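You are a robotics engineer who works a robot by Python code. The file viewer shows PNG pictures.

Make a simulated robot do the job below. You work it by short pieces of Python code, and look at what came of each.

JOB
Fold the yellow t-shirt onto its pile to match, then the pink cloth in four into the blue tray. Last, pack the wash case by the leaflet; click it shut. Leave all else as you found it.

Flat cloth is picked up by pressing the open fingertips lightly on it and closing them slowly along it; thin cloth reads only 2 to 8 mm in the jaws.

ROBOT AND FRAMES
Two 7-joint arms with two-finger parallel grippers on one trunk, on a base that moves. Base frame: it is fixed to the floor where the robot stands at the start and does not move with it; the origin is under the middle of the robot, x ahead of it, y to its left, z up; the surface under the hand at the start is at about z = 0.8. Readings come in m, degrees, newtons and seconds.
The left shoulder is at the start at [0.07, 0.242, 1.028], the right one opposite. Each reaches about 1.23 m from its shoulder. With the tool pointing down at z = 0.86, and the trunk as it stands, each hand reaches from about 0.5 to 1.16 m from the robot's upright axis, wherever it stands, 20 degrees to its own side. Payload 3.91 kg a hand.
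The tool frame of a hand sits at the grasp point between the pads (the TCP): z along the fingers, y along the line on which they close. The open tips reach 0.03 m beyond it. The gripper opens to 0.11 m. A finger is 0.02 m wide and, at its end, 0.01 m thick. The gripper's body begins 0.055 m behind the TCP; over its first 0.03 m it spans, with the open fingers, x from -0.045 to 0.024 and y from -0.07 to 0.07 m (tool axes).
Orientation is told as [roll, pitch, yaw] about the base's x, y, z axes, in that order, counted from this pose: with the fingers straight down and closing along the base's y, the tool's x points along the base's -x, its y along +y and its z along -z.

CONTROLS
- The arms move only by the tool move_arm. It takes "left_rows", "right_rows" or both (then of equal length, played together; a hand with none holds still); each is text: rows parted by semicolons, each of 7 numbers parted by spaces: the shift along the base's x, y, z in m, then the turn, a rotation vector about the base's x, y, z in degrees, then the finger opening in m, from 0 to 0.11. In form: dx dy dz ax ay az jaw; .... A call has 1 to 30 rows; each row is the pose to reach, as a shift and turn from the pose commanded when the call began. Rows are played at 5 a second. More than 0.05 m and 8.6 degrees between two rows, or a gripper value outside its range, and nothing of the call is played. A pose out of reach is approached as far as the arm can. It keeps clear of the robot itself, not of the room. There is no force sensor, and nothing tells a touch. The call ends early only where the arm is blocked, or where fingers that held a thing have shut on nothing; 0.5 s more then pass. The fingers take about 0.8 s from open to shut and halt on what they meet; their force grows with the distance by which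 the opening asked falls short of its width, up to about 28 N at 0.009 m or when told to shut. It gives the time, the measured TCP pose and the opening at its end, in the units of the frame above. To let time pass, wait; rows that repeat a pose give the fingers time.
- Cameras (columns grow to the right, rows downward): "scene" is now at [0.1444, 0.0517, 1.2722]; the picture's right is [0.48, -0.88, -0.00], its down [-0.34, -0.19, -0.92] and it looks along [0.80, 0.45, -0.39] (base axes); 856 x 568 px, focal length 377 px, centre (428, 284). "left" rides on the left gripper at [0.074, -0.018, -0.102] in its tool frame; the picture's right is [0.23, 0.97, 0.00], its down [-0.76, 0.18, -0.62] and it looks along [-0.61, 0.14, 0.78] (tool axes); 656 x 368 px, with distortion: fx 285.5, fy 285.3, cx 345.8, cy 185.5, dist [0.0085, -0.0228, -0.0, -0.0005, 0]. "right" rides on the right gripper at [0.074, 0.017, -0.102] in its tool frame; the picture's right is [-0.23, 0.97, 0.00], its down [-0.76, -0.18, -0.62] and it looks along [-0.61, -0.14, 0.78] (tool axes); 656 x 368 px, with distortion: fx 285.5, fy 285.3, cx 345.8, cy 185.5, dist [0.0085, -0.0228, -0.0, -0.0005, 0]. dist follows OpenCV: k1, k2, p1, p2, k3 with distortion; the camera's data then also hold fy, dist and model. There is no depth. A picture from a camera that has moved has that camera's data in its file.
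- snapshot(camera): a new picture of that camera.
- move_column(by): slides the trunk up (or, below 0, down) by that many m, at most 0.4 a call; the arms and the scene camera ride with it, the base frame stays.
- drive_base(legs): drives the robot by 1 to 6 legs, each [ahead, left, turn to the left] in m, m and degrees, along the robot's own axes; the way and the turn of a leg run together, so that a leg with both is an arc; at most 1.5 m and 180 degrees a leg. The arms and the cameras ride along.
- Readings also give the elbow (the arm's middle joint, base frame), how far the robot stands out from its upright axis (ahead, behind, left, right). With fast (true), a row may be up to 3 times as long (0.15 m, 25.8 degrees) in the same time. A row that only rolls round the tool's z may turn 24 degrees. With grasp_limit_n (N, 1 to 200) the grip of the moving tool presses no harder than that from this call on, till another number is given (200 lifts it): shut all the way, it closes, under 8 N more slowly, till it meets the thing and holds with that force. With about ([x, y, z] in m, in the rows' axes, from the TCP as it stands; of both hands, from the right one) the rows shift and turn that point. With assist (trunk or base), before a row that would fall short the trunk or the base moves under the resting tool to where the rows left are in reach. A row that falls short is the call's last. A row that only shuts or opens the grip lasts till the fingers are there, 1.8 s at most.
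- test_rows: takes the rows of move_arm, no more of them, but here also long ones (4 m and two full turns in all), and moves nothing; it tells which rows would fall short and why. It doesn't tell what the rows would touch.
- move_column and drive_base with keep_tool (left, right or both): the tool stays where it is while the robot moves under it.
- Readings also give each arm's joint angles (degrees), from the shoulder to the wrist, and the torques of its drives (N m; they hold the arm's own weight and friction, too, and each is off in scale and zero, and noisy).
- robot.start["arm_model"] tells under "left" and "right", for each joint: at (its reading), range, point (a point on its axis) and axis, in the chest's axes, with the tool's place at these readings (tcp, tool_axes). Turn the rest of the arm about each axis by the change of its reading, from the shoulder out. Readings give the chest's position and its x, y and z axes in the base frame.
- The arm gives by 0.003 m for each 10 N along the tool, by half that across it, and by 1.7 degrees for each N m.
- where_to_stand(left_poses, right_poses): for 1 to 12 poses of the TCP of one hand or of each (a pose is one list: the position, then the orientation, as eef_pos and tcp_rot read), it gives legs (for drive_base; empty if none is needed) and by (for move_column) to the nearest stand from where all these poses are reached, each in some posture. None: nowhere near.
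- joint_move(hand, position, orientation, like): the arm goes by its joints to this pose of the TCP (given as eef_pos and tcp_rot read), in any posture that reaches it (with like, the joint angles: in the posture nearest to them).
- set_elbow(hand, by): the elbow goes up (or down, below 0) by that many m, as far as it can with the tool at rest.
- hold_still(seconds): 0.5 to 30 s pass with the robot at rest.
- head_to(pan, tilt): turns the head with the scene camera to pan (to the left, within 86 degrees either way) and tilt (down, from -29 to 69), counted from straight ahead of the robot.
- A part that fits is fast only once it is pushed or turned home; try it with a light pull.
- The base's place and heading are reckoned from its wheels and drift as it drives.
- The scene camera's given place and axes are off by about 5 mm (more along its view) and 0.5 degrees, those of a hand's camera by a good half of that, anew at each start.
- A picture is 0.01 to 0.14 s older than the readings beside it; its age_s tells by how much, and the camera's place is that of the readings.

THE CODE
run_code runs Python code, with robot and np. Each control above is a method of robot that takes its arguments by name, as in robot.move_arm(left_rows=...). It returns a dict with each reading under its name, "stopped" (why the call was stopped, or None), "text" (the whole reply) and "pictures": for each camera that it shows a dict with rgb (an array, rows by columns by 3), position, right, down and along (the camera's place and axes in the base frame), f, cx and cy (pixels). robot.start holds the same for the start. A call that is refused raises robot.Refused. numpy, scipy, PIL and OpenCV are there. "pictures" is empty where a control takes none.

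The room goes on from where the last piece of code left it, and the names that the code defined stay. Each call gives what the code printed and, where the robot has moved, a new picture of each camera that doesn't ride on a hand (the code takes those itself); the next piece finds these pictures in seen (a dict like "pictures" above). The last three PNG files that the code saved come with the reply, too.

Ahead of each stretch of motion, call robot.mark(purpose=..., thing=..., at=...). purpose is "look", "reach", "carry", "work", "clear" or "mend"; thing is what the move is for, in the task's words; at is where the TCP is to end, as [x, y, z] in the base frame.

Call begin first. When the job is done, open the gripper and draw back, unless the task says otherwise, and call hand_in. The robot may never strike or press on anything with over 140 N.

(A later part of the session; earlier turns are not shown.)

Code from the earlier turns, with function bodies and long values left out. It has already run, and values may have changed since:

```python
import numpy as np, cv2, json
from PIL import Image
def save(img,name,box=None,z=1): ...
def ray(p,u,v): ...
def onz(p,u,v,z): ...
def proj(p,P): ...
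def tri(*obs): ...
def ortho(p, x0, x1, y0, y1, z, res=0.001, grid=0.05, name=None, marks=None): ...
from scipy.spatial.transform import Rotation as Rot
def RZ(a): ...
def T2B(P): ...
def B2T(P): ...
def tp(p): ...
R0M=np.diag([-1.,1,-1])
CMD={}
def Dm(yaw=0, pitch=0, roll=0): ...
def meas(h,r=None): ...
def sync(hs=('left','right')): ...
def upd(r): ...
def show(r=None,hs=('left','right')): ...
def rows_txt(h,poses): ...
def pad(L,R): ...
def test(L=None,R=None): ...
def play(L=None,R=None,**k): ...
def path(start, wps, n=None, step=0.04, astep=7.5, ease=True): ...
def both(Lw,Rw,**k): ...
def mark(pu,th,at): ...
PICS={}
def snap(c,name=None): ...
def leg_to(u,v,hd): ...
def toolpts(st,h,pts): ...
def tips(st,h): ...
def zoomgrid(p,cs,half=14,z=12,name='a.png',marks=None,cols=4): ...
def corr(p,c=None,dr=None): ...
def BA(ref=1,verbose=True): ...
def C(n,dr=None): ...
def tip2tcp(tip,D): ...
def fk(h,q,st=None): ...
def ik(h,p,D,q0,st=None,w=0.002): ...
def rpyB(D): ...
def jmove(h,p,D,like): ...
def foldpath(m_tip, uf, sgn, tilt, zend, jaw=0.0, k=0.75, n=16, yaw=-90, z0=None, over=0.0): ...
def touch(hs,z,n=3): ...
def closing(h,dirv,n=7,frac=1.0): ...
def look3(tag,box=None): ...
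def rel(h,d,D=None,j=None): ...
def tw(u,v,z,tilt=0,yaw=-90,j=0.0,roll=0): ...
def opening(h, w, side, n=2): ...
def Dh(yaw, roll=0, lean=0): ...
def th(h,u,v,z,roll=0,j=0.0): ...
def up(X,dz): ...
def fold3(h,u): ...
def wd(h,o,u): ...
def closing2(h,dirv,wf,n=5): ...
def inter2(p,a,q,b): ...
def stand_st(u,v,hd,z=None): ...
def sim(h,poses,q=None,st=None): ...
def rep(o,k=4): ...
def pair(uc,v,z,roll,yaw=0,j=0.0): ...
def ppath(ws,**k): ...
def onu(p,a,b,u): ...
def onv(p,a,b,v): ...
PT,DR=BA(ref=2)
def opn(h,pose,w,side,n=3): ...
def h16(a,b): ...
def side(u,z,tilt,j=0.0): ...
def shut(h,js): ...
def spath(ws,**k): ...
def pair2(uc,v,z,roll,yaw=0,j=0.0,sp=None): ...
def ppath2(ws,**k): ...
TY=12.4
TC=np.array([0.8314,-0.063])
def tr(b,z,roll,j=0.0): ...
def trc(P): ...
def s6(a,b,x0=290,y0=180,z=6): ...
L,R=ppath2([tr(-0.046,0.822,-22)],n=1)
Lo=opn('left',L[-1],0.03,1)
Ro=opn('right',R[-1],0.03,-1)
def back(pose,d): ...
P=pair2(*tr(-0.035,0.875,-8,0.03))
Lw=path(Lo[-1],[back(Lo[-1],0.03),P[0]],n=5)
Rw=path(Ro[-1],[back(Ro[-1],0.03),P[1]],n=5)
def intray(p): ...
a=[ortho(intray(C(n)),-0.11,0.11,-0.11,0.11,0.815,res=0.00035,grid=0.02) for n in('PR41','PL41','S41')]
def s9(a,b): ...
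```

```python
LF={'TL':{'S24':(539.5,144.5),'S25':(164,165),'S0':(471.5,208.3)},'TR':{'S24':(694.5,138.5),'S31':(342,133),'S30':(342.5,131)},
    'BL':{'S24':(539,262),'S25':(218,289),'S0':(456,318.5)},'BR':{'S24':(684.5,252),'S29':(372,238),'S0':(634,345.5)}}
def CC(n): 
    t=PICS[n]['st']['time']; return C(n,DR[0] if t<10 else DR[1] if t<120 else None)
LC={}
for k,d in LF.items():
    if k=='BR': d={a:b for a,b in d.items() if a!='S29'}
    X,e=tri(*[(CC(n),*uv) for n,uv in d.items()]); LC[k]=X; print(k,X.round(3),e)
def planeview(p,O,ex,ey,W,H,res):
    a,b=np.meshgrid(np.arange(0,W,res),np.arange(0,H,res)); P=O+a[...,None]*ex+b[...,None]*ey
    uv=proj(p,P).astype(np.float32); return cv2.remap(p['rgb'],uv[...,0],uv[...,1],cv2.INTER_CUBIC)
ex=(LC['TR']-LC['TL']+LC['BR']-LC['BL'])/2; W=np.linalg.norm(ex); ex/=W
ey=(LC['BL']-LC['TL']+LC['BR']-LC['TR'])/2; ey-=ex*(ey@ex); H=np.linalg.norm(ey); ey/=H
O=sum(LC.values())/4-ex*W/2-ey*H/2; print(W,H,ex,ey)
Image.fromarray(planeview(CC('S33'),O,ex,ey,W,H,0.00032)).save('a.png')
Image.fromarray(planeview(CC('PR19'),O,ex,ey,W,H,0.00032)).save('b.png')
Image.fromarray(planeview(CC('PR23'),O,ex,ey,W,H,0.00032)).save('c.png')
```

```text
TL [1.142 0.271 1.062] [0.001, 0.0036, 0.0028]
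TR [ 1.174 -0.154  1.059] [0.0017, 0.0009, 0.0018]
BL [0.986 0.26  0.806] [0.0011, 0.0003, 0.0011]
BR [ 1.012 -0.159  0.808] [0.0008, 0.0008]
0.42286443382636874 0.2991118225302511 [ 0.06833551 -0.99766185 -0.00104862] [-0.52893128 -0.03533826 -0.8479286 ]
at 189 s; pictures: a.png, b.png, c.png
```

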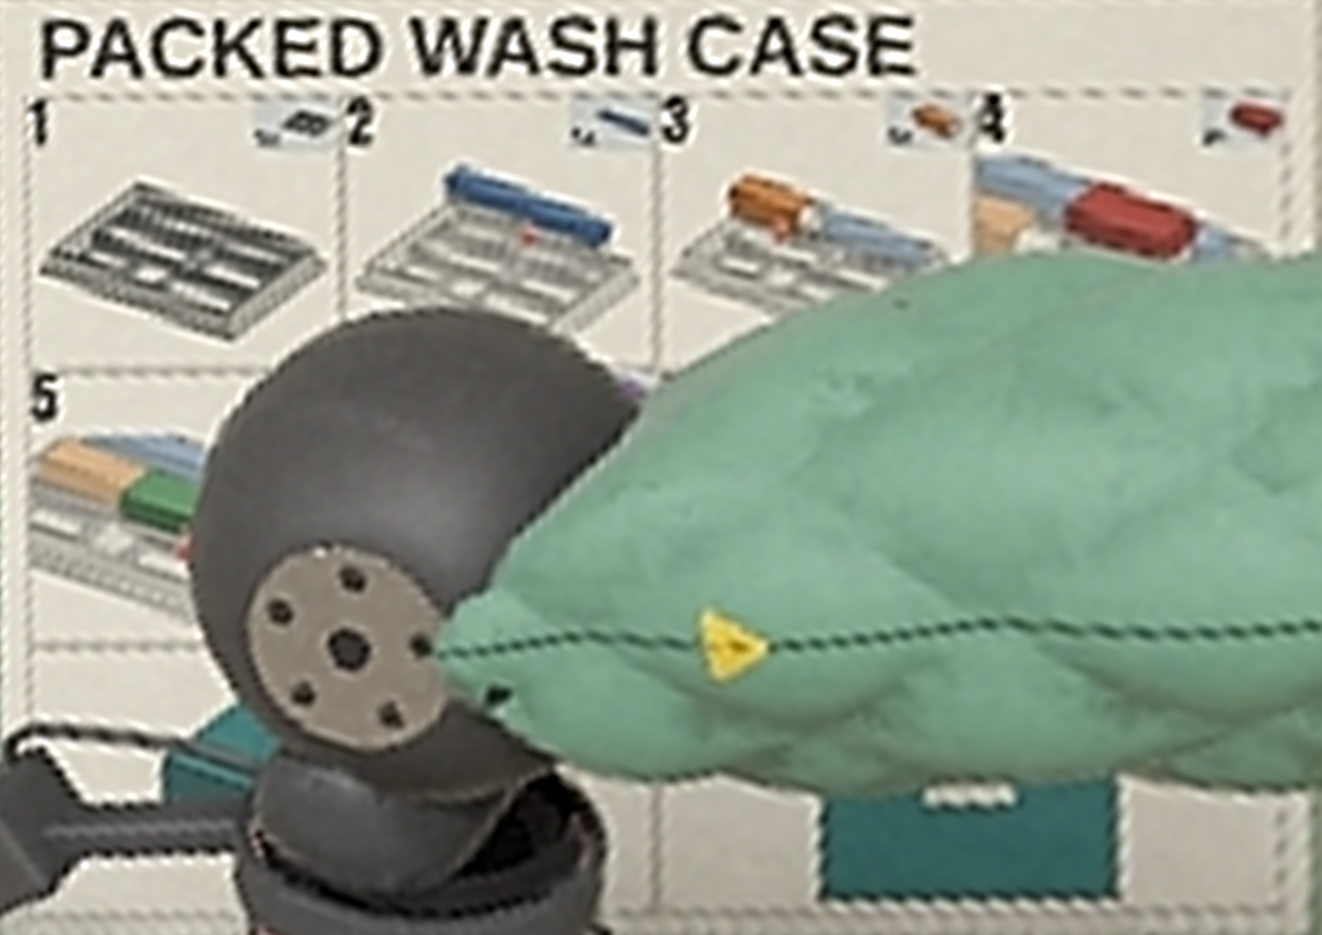

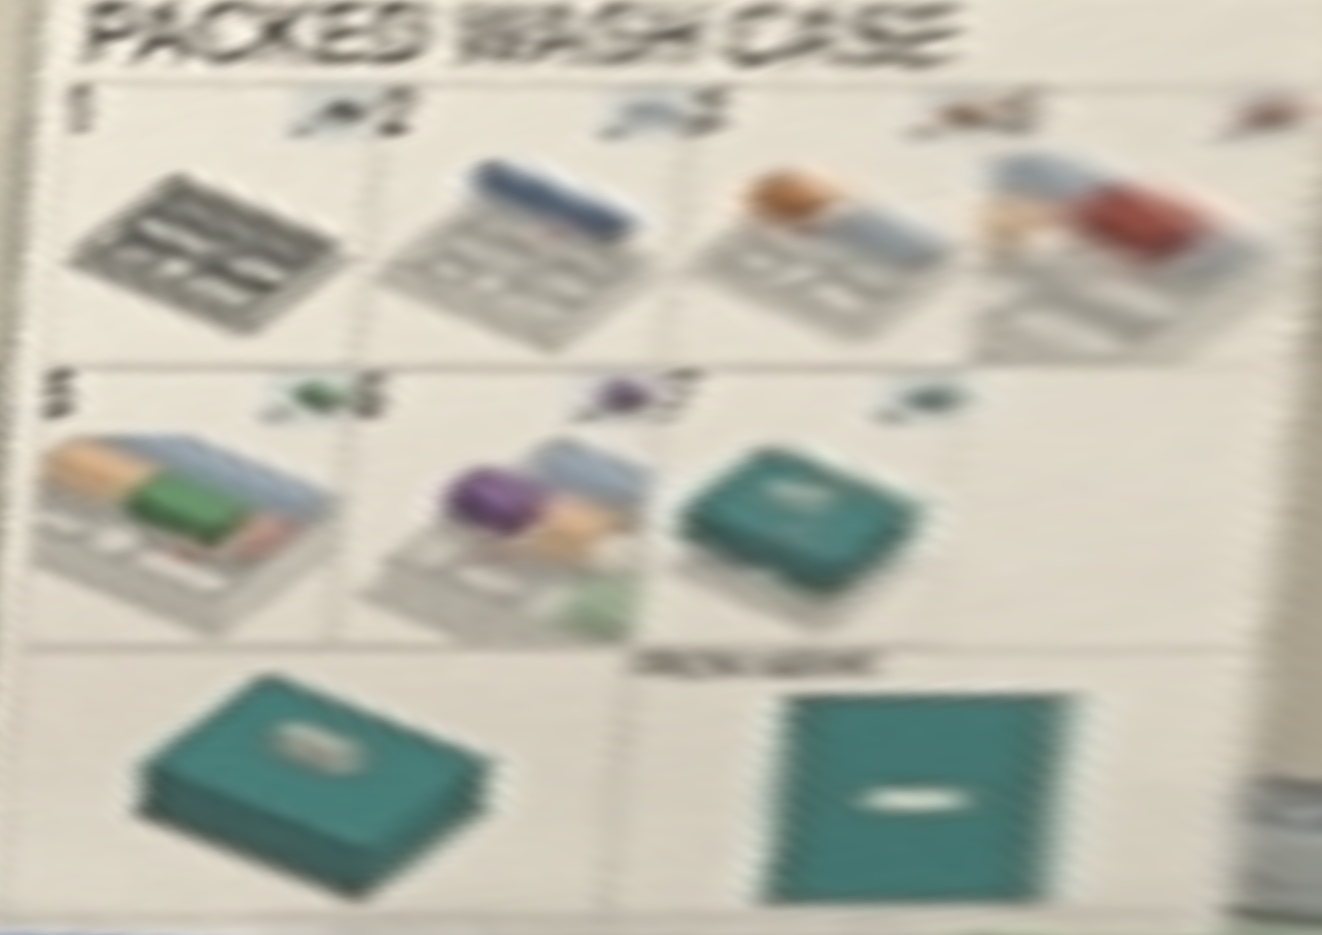

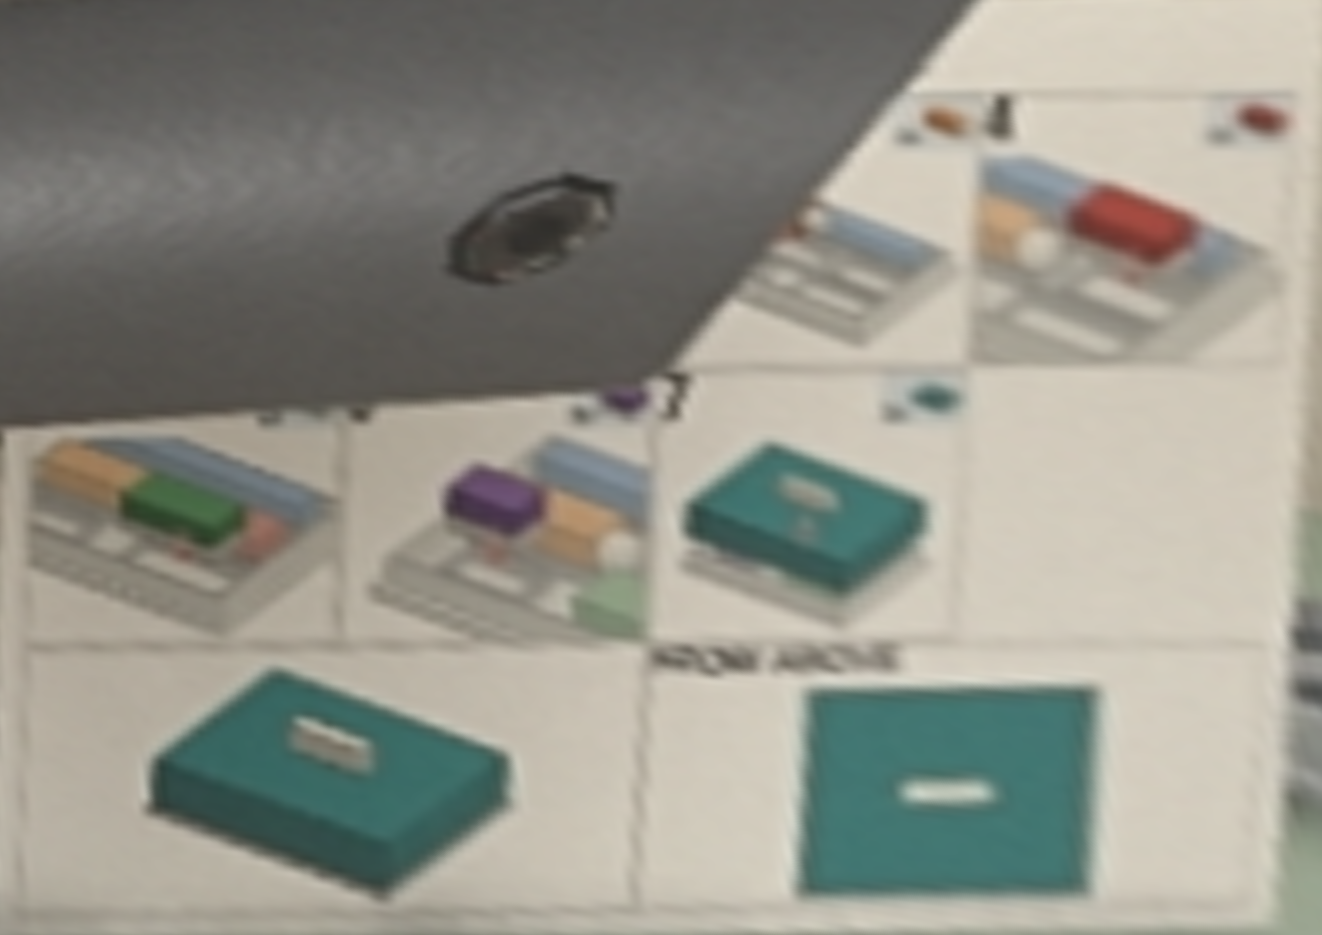

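```python
show()
look3('42')
```

```text
t 189.2 stopped None base [-0.0015, 0.2163, -18.1] chest [0.0114, 0.2107, 1.2274]
left p [ 0.8886 -0.0894  0.904 ] err mm [-0.7  0.9 -0.4] rpy [  -8.    -7.9 -166.7] dang 0.2 jaw 0.0304
   q [94.4, 23.5, -112.3, 73.0, 107.2, -79.9, -95.7] tq [81.02, -2.73, 20.93, -3.41, 0.62, -0.28, 0.02] elbow [0.735 0.342 1.253]
right p [ 0.7904 -0.1112  0.905 ] err mm [0.1 0.9 0.6] rpy [ 8.6 -8.  11. ] dang 0.6 jaw 0.03
   q [88.3, 23.6, -101.3, 89.4, -88.1, 66.6, -152.7] tq [51.17, 0.18, 15.35, 1.82, 0.29, -0.28, 0.14] elbow [ 0.361 -0.424  1.206]
at 189 s; pictures: a.png
```

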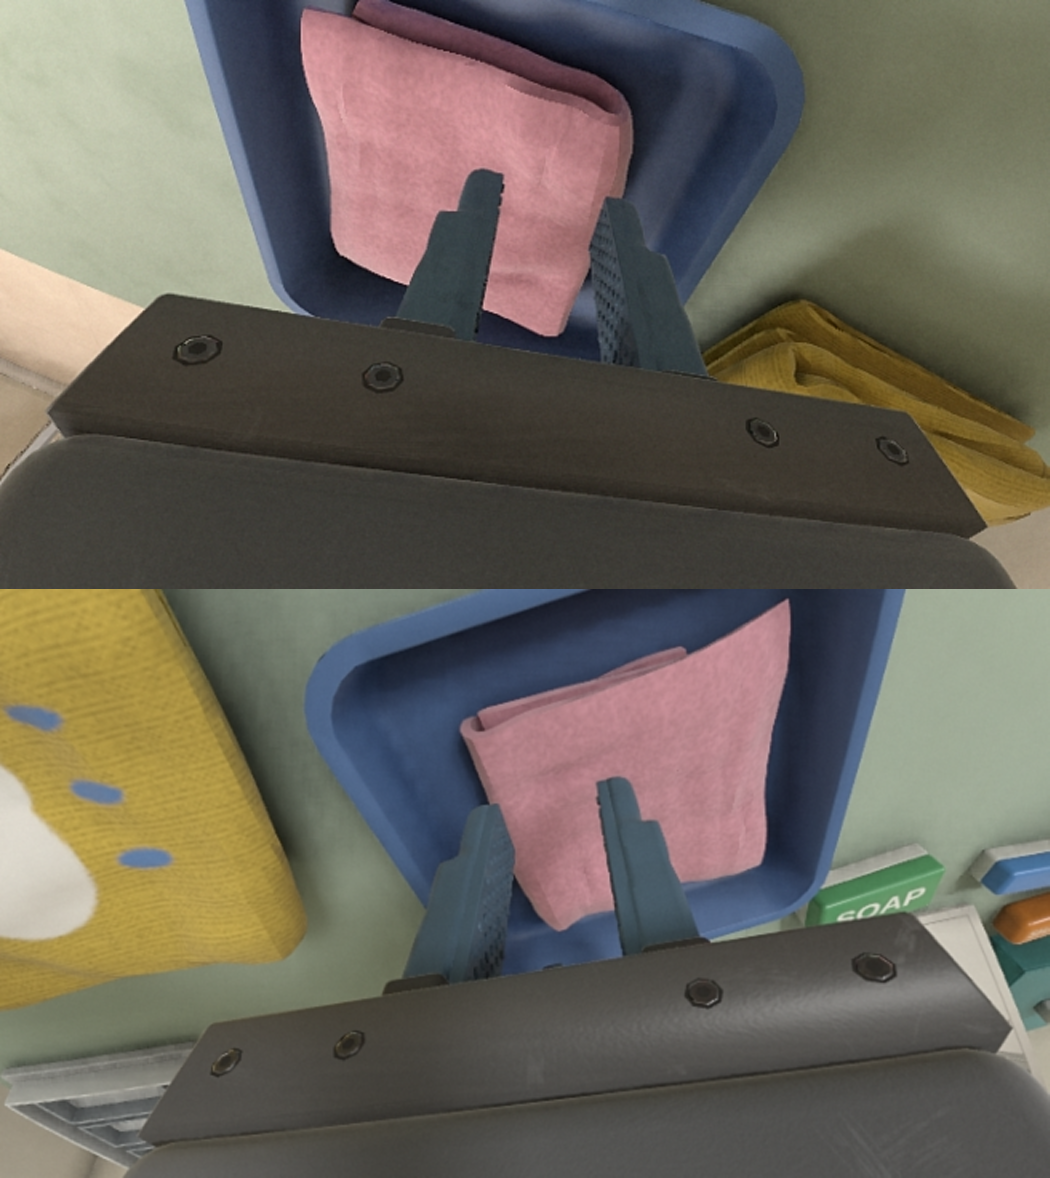

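```python
import dis
print(tr(0.03,0.82,10,0.03))
print(trc(np.array([0.8314,-0.063,0.81])))
print(tip2tcp(np.array([0.8,0,0.81]),Dh(12.4,10,0)))
print(CMD['right'], CMD['left'])
print(TC,TY)
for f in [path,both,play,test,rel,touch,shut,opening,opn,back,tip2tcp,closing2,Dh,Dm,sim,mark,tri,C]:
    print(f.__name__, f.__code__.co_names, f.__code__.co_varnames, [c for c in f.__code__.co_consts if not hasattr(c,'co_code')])
save(PICS['S42']['rgb'],'b.png',None,1.5)
```

```text
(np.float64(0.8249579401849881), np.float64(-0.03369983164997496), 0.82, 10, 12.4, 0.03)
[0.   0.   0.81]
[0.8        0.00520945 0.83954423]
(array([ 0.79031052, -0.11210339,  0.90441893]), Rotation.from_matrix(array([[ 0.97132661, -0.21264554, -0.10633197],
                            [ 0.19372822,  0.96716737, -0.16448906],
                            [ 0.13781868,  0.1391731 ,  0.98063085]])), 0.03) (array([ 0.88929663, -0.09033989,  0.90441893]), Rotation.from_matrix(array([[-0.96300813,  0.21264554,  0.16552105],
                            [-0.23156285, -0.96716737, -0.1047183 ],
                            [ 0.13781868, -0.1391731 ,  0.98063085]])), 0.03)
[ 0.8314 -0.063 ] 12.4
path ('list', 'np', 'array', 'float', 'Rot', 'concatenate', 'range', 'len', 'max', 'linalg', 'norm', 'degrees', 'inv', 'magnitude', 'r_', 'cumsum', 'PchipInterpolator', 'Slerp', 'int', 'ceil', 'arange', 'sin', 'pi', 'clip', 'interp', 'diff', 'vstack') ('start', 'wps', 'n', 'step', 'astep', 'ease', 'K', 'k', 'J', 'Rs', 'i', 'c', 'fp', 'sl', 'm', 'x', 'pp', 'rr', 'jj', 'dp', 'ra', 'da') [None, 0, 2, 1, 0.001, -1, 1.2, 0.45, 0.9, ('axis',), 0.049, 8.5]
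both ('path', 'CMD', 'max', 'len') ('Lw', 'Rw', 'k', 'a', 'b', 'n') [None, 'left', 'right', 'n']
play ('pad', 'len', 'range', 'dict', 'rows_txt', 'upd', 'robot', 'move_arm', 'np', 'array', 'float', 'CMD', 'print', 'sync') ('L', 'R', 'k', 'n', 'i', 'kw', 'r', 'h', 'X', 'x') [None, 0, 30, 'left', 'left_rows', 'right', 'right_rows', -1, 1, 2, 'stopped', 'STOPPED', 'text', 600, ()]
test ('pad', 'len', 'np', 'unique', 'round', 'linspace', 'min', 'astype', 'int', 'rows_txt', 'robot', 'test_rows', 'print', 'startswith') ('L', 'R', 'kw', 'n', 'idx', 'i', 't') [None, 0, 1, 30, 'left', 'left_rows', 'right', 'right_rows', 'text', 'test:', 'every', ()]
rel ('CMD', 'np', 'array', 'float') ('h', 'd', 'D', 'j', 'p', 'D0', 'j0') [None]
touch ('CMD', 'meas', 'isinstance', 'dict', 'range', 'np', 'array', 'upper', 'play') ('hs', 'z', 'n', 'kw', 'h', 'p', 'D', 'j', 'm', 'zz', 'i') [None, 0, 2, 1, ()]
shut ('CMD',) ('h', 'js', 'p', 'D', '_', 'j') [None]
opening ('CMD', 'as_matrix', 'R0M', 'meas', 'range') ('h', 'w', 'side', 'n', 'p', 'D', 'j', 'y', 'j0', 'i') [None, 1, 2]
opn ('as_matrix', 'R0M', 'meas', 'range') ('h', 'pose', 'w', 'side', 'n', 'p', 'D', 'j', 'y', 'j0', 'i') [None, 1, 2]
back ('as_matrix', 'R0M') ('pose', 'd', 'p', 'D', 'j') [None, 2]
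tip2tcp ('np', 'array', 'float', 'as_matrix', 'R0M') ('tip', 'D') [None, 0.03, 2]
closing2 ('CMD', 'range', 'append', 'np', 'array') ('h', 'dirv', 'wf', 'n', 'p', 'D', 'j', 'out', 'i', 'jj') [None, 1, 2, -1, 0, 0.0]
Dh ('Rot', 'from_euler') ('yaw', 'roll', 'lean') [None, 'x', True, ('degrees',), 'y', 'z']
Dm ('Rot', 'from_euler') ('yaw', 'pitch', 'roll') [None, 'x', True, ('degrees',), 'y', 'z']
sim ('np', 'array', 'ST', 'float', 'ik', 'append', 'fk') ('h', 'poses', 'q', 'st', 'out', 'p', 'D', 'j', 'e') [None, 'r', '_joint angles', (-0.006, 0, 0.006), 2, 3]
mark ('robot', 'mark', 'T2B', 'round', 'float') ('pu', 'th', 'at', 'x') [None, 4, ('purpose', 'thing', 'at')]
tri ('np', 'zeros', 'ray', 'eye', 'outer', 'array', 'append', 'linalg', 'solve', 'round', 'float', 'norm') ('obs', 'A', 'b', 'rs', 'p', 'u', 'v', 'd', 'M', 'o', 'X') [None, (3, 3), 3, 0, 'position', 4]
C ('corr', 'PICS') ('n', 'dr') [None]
at 189 s; pictures: b.png
```

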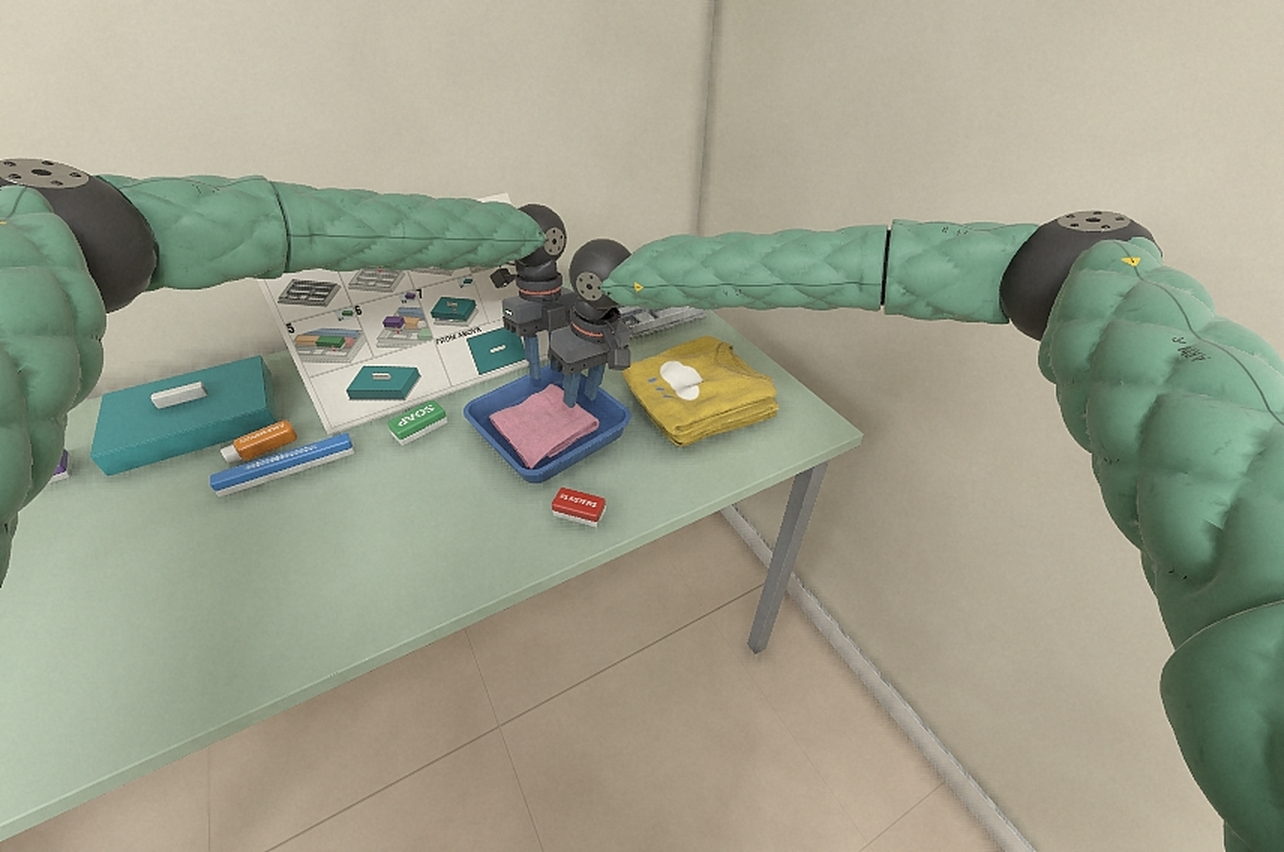

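```python
def TP(a,b,z):
    c,s=np.cos(np.radians(TY)),np.sin(np.radians(TY))
    return np.array([TC[0]+a*c-b*s,TC[1]+a*s+b*c,z])
def Dt(roll,yaw=0): return Rot.from_euler('z',TY+yaw,degrees=True)*Rot.from_euler('x',-roll,degrees=True)
def inner(a,b,z,roll,w,yaw=0):
    # pose with the inner face of the -b fingertip at (a,b,z)
    D=Dt(roll,yaw); M=D.as_matrix()@R0M
    tip=TP(a,b,z)+M[:,1]*w/2
    return (tip-0.03*M[:,2],D,w)
print(inner(-0.045,0.036,0.815,9,0.032)[0], (Dt(9).as_matrix()@R0M).round(3))
Lw=[(np.array([0.895,-0.02,0.955]),Dm(-155),0.04),(np.array([0.88,0.30,0.975]),Dm(-90),0.06)]
Rw=[(CMD['right'][0]+np.array([-0.003,0.01,0.004]),Dt(0),0.03),inner(-0.045,0.036,0.845,9,0.032)]
L=path(CMD['left'],Lw); R0=path(CMD['right'],Rw,n=len(L)-3)
R=[CMD['right']]*3+R0
print(len(L),len(R))
rep(sim('left',L)); rep(sim('right',R))
print(test(L,R))
print([round(float(np.linalg.norm((l[0]-r[0])[:2])),3) for l,r in zip(L,R)])
```

```text
[ 0.77531805 -0.01748497  0.8421277 ] [[-0.977 -0.212  0.034]
 [-0.215  0.965 -0.153]
 [ 0.    -0.156 -0.988]]
14 14
   [  96.   26. -112.   76.  106.  -78.  -92.] 0.0 [0.741 0.355 1.262]
   [ 102.   38. -115.   90.  100.  -72.  -71.] 0.0 [0.733 0.471 1.303]
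   [ 106.   52. -119.  101.   97.  -73.  -44.] 0.0 [0.692 0.608 1.312]
   [ 110.   64. -121.  106.   95.  -74.  -28.] 0.0 [0.641 0.703 1.302]
   [ 110.   66. -122.  107.   94.  -75.  -26.] 0.0 [0.63  0.718 1.298]
   [  88.   23. -102.   89.  -88.   67. -153.] 0.0 [ 0.367 -0.429  1.202]
   [  89.   22. -103.   88.  -88.   70. -152.] 0.0 [ 0.375 -0.42   1.211]
   [  92.   17. -106.   88.  -90.   76. -148.] 0.0 [ 0.404 -0.389  1.231]
   [  92.   12. -109.   89.  -95.   77. -140.] 0.0 [ 0.436 -0.346  1.228]
   [  91.   11. -109.   89.  -96.   77. -139.] 0.0 [ 0.442 -0.338  1.226]
test: every row is in reach
True
[0.107, 0.115, 0.128, 0.144, 0.167, 0.194, 0.224, 0.255, 0.28, 0.298, 0.311, 0.32, 0.327, 0.334]
at 189 s; pictures: scene
```

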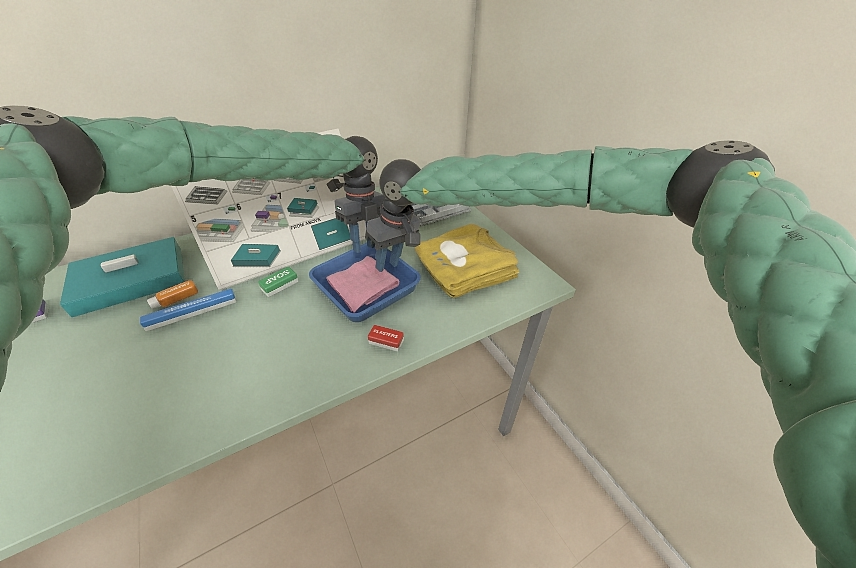

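```python
Lw=[(np.array([0.90,0.0,0.955]),Dh(-163,-3,7),0.04),(np.array([0.88,0.30,0.975]),Dm(-90),0.06)]
L=path(CMD['left'],Lw); R0=path(CMD['right'],Rw,n=len(L)-4)
R=[CMD['right']]*4+R0
print(len(L),len(R))
if test(L,R):
    mark('mend','pink cloth: even up its top half',R[-1][0])
    play(L,R)
show()
look3('43')
```

```text
16 16
test: every row is in reach
t 193.6 stopped None base [-0.0015, 0.2163, -18.1] chest [0.0102, 0.2158, 1.2275]
left p [0.8795 0.3014 0.9747] err mm [-0.5  1.4 -0.3] rpy [ -0.2   0.2 -90. ] dang 0.3 jaw 0.0593
   q [109.9, 65.6, -120.9, 106.9, 93.8, -75.5, -25.2] tq [49.06, -17.99, 22.14, -1.09, 0.5, -0.06, -0.05] elbow [0.627 0.723 1.296]
right p [ 0.7758 -0.0166  0.8722] err mm [0.5 0.9 0.1] rpy [-8.7 -0.1 12. ] dang 0.5 jaw 0.03
   q [91.2, 11.2, -109.0, 89.3, -96.0, 76.6, -138.3] tq [49.84, 0.32, 15.88, -0.63, 0.26, 0.04, 0.06] elbow [ 0.435 -0.336  1.228]
at 194 s; pictures: scene, a.png
```

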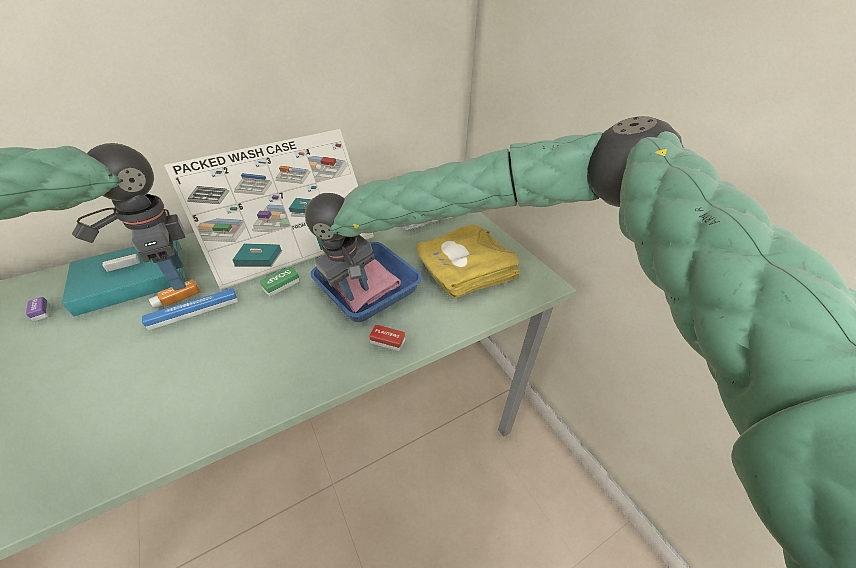

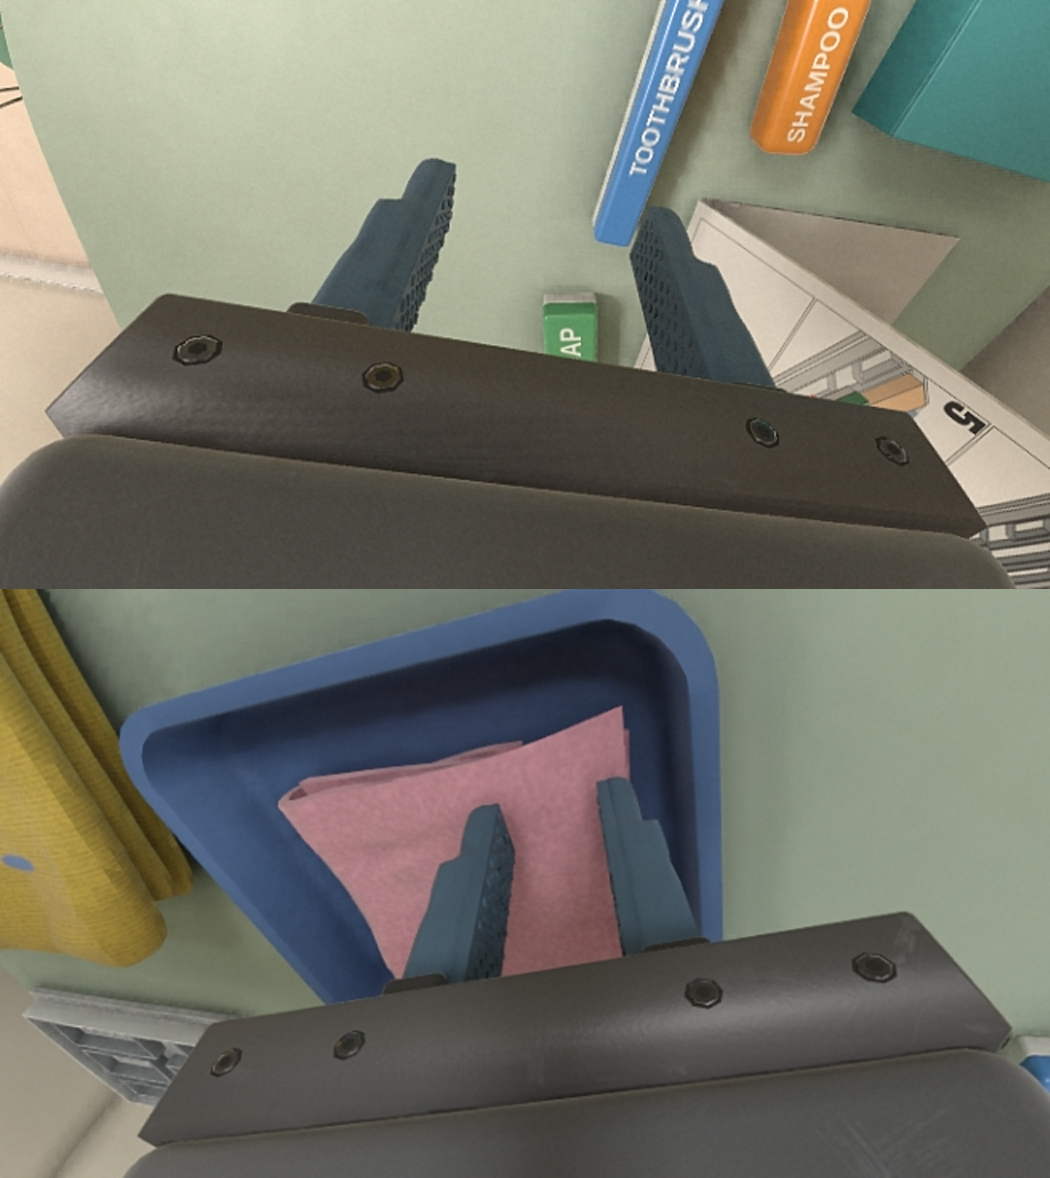

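```python
print(h16(622,706),h16(622,100))
for nm,a,b in [('top near',(789,599),(622,706)),('bottom near',(683,648),(520,741)),('fold near',(461,724),(278,800))]:
    X=tri((C('PR42'),*h16(*a)),(C('PR43'),*h16(*b)))
    print(nm,X, trc(X[0]))
save(PICS['PR43']['rgb'],'b.png',(130,40,460,250),3.5)
```

```text
(388.25, 72.625) (388.25, 62.0)
top near (array([ 0.74939536, -0.00173218,  0.81366891]), [0.0001, 0.0001]) [-0.0669  0.0774  0.8137]
bottom near (array([ 0.76633092, -0.03903243,  0.80643347]), [0.0004, 0.0004]) [-0.0584  0.0374  0.8064]
fold near (array([ 0.78191747, -0.13244972,  0.82866915]), [0.0019, 0.0019]) [-0.0632 -0.0572  0.8287]
at 194 s; pictures: b.png
```

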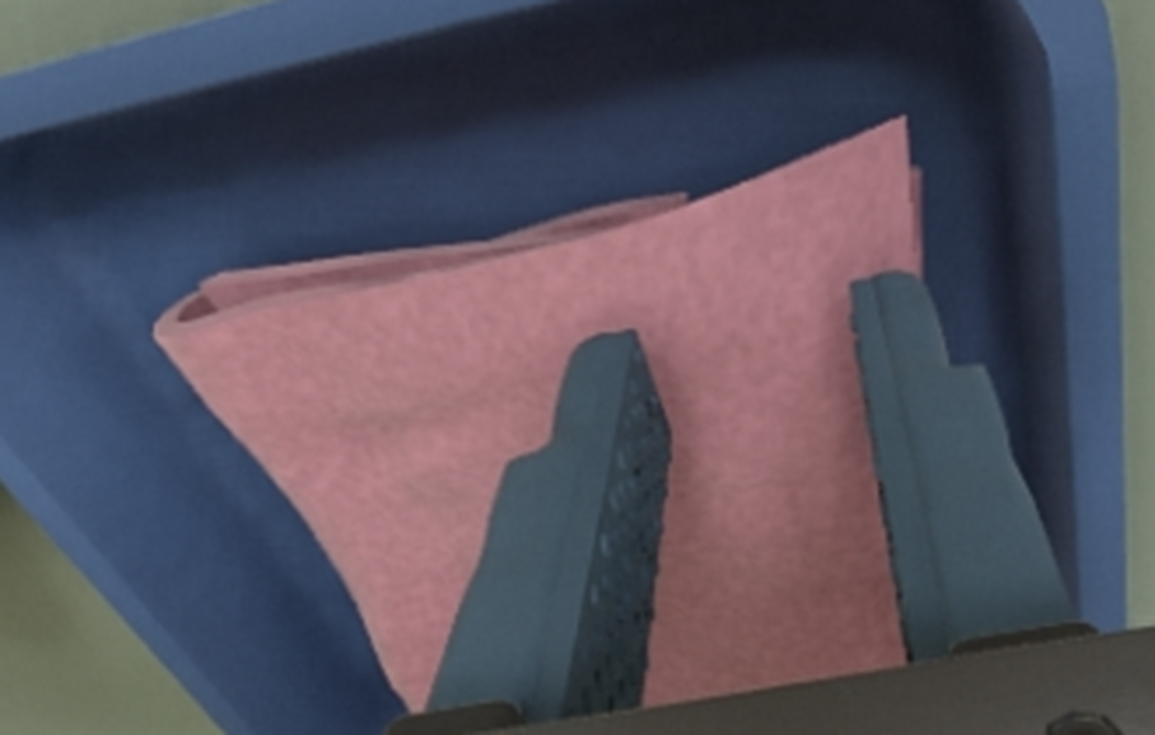

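```python
A0,B0=-0.045,0.038
R=path(CMD['right'],[inner(A0,B0,0.8145,11,0.03)],n=4)
if test(None,R):
    mark('mend','pink cloth: pinch the overhanging corner',R[-1][0])
    play(None,R)
show(hs=('right',))
snap('right','PR44'); save(PICS['PR44']['rgb'],'b.png',(130,40,460,250),3.5)
```

```text
test: every row is in reach
t 194.7 stopped None base [-0.0015, 0.2162, -18.1] chest [0.0096, 0.2159, 1.2276]
right p [ 0.7752 -0.0153  0.844 ] err mm [0.3 0.3 2.9] rpy [-10.8   0.   12. ] dang 0.4 jaw 0.03
   q [90.0, 9.9, -110.7, 88.3, -98.4, 76.1, -137.1] tq [45.9, 1.35, 12.47, 0.42, 0.25, -0.37, 0.02] elbow [ 0.441 -0.325  1.215]
at 195 s; pictures: scene, b.png
```

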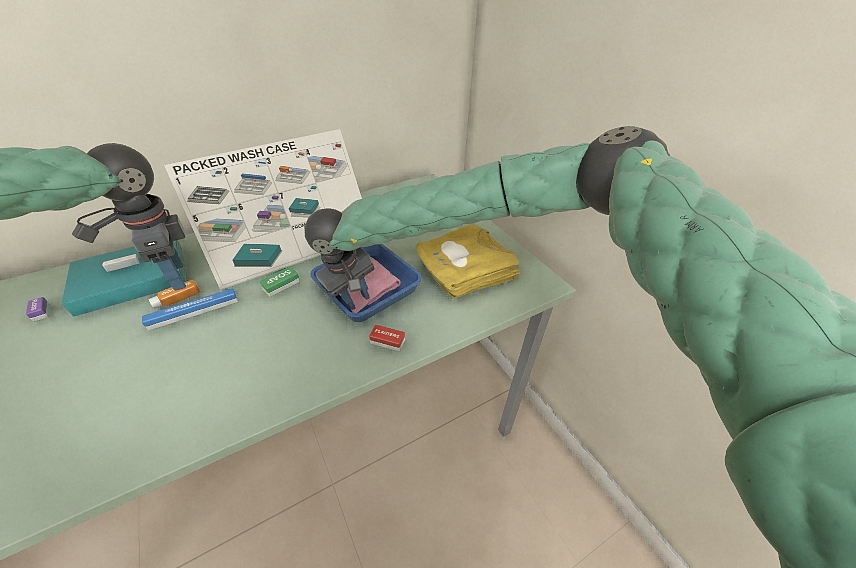

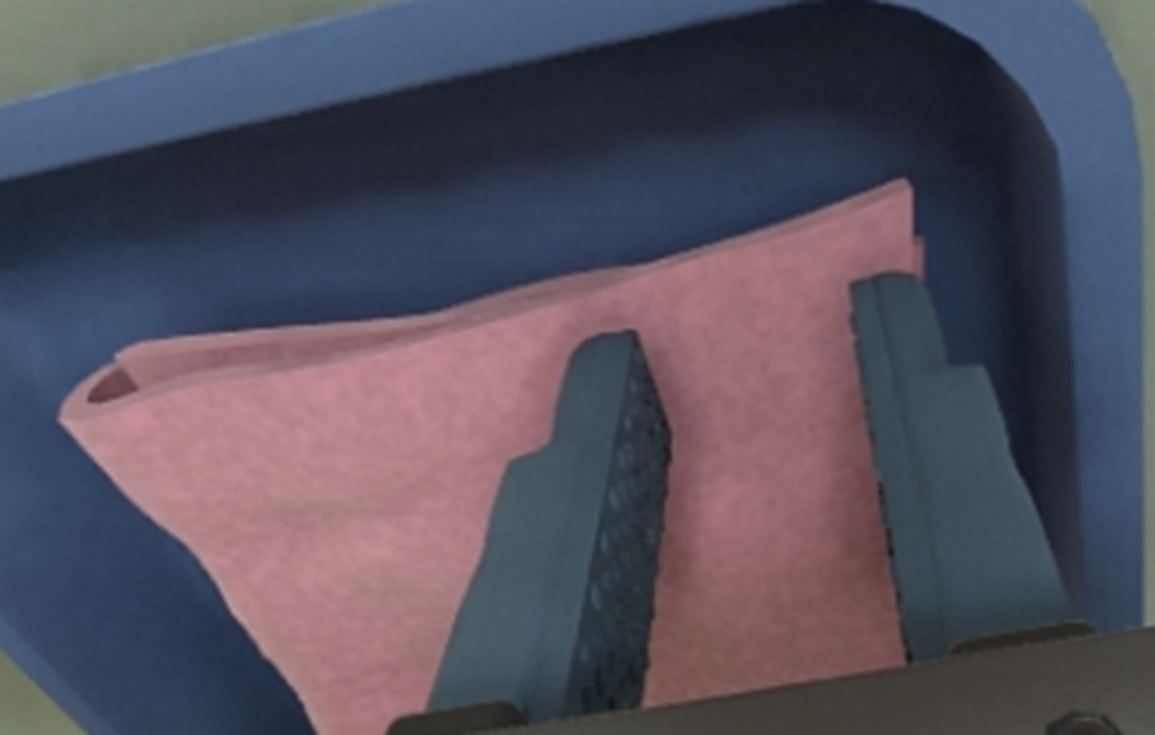

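```python
R=[inner(A0,B0,0.8153,12.5,0.025),inner(A0,B0,0.8155,14.5,0.020),inner(A0,B0,0.8155,17,0.015),inner(A0,B0,0.8155,19,0.010)]
p,D,_=R[-1]; R+= [(p,D,0.0),(p,D,0.0)]
if test(None,R): play(None,R)
show(hs=('right',))
snap('right','PR45'); save(PICS['PR45']['rgb'],'b.png',(130,40,460,250),3.5)
```

```text
test: every row is in reach
t 201.7 stopped None base [-0.0015, 0.2162, -18.1] chest [0.0101, 0.2161, 1.2274]
right p [ 0.7762 -0.0212  0.842 ] err mm [-0.   0.2 -0.2] rpy [-18.7   0.   12.1] dang 0.4 jaw 0.0008
   q [91.6, 7.7, -113.9, 88.5, -102.2, 79.2, -133.9] tq [49.65, 1.62, 13.35, -1.38, -0.17, 0.29, -0.04] elbow [ 0.452 -0.309  1.229]
at 202 s; pictures: scene, b.png
```

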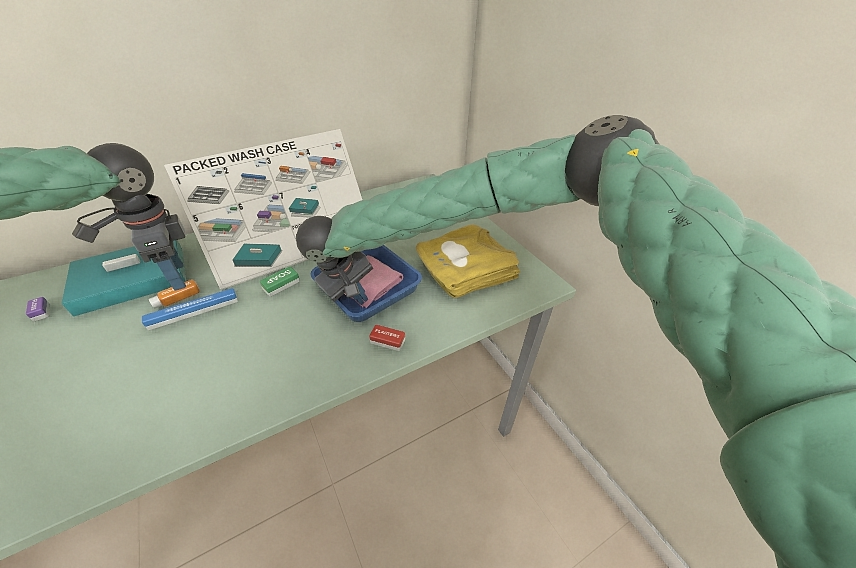

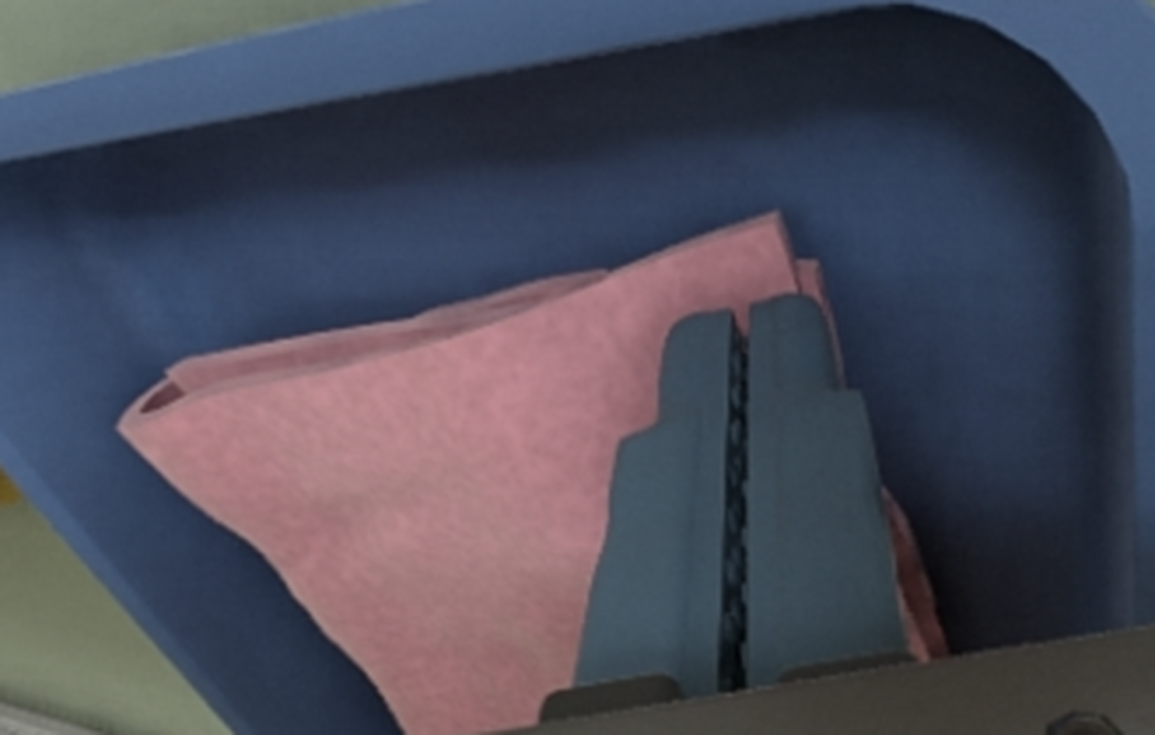

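```python
def z35(x,y): return (130+(x+0.5)/3.5-0.5,40+(y+0.5)/3.5-0.5)
for nm,a,z in [('top near',(778,212),0.8137),('top2',(820,260),0.808),('bottom near',(608,270),0.8064),('fold near',(118,428),0.8287)]:
    print(nm,trc(onz(C('PR45'),*z35(*a),z)))
for nm,a,z in [('top near',(906,179),0.8137),('top2',(922,238),0.808),('fold near',(60,418),0.8287)]:
    print(nm,trc(onz(C('PR44'),*z35(*a),z)))
print(trc(meas('right')[0]))
save(PICS['PR45']['rgb'],'b.png',None,2)
snap('scene','S45'); save(PICS['S45']['rgb'],'c.png',(290,220,440,340),7)
snap('left','PL45'); save(PICS['PL45']['rgb'],'a.png',None,2)
```

```text
top near [-0.0682  0.0523  0.8137]
top2 [-0.0582  0.0545  0.808 ]
bottom near [-0.0584  0.019   0.8064]
fold near [-0.0451 -0.082   0.8287]
top near [-0.0688  0.0791  0.8137]
top2 [-0.0578  0.0793  0.808 ]
fold near [-0.0577 -0.0616  0.8287]
[-0.045   0.0527  0.842 ]
at 202 s; pictures: b.png, c.png, a.png
```

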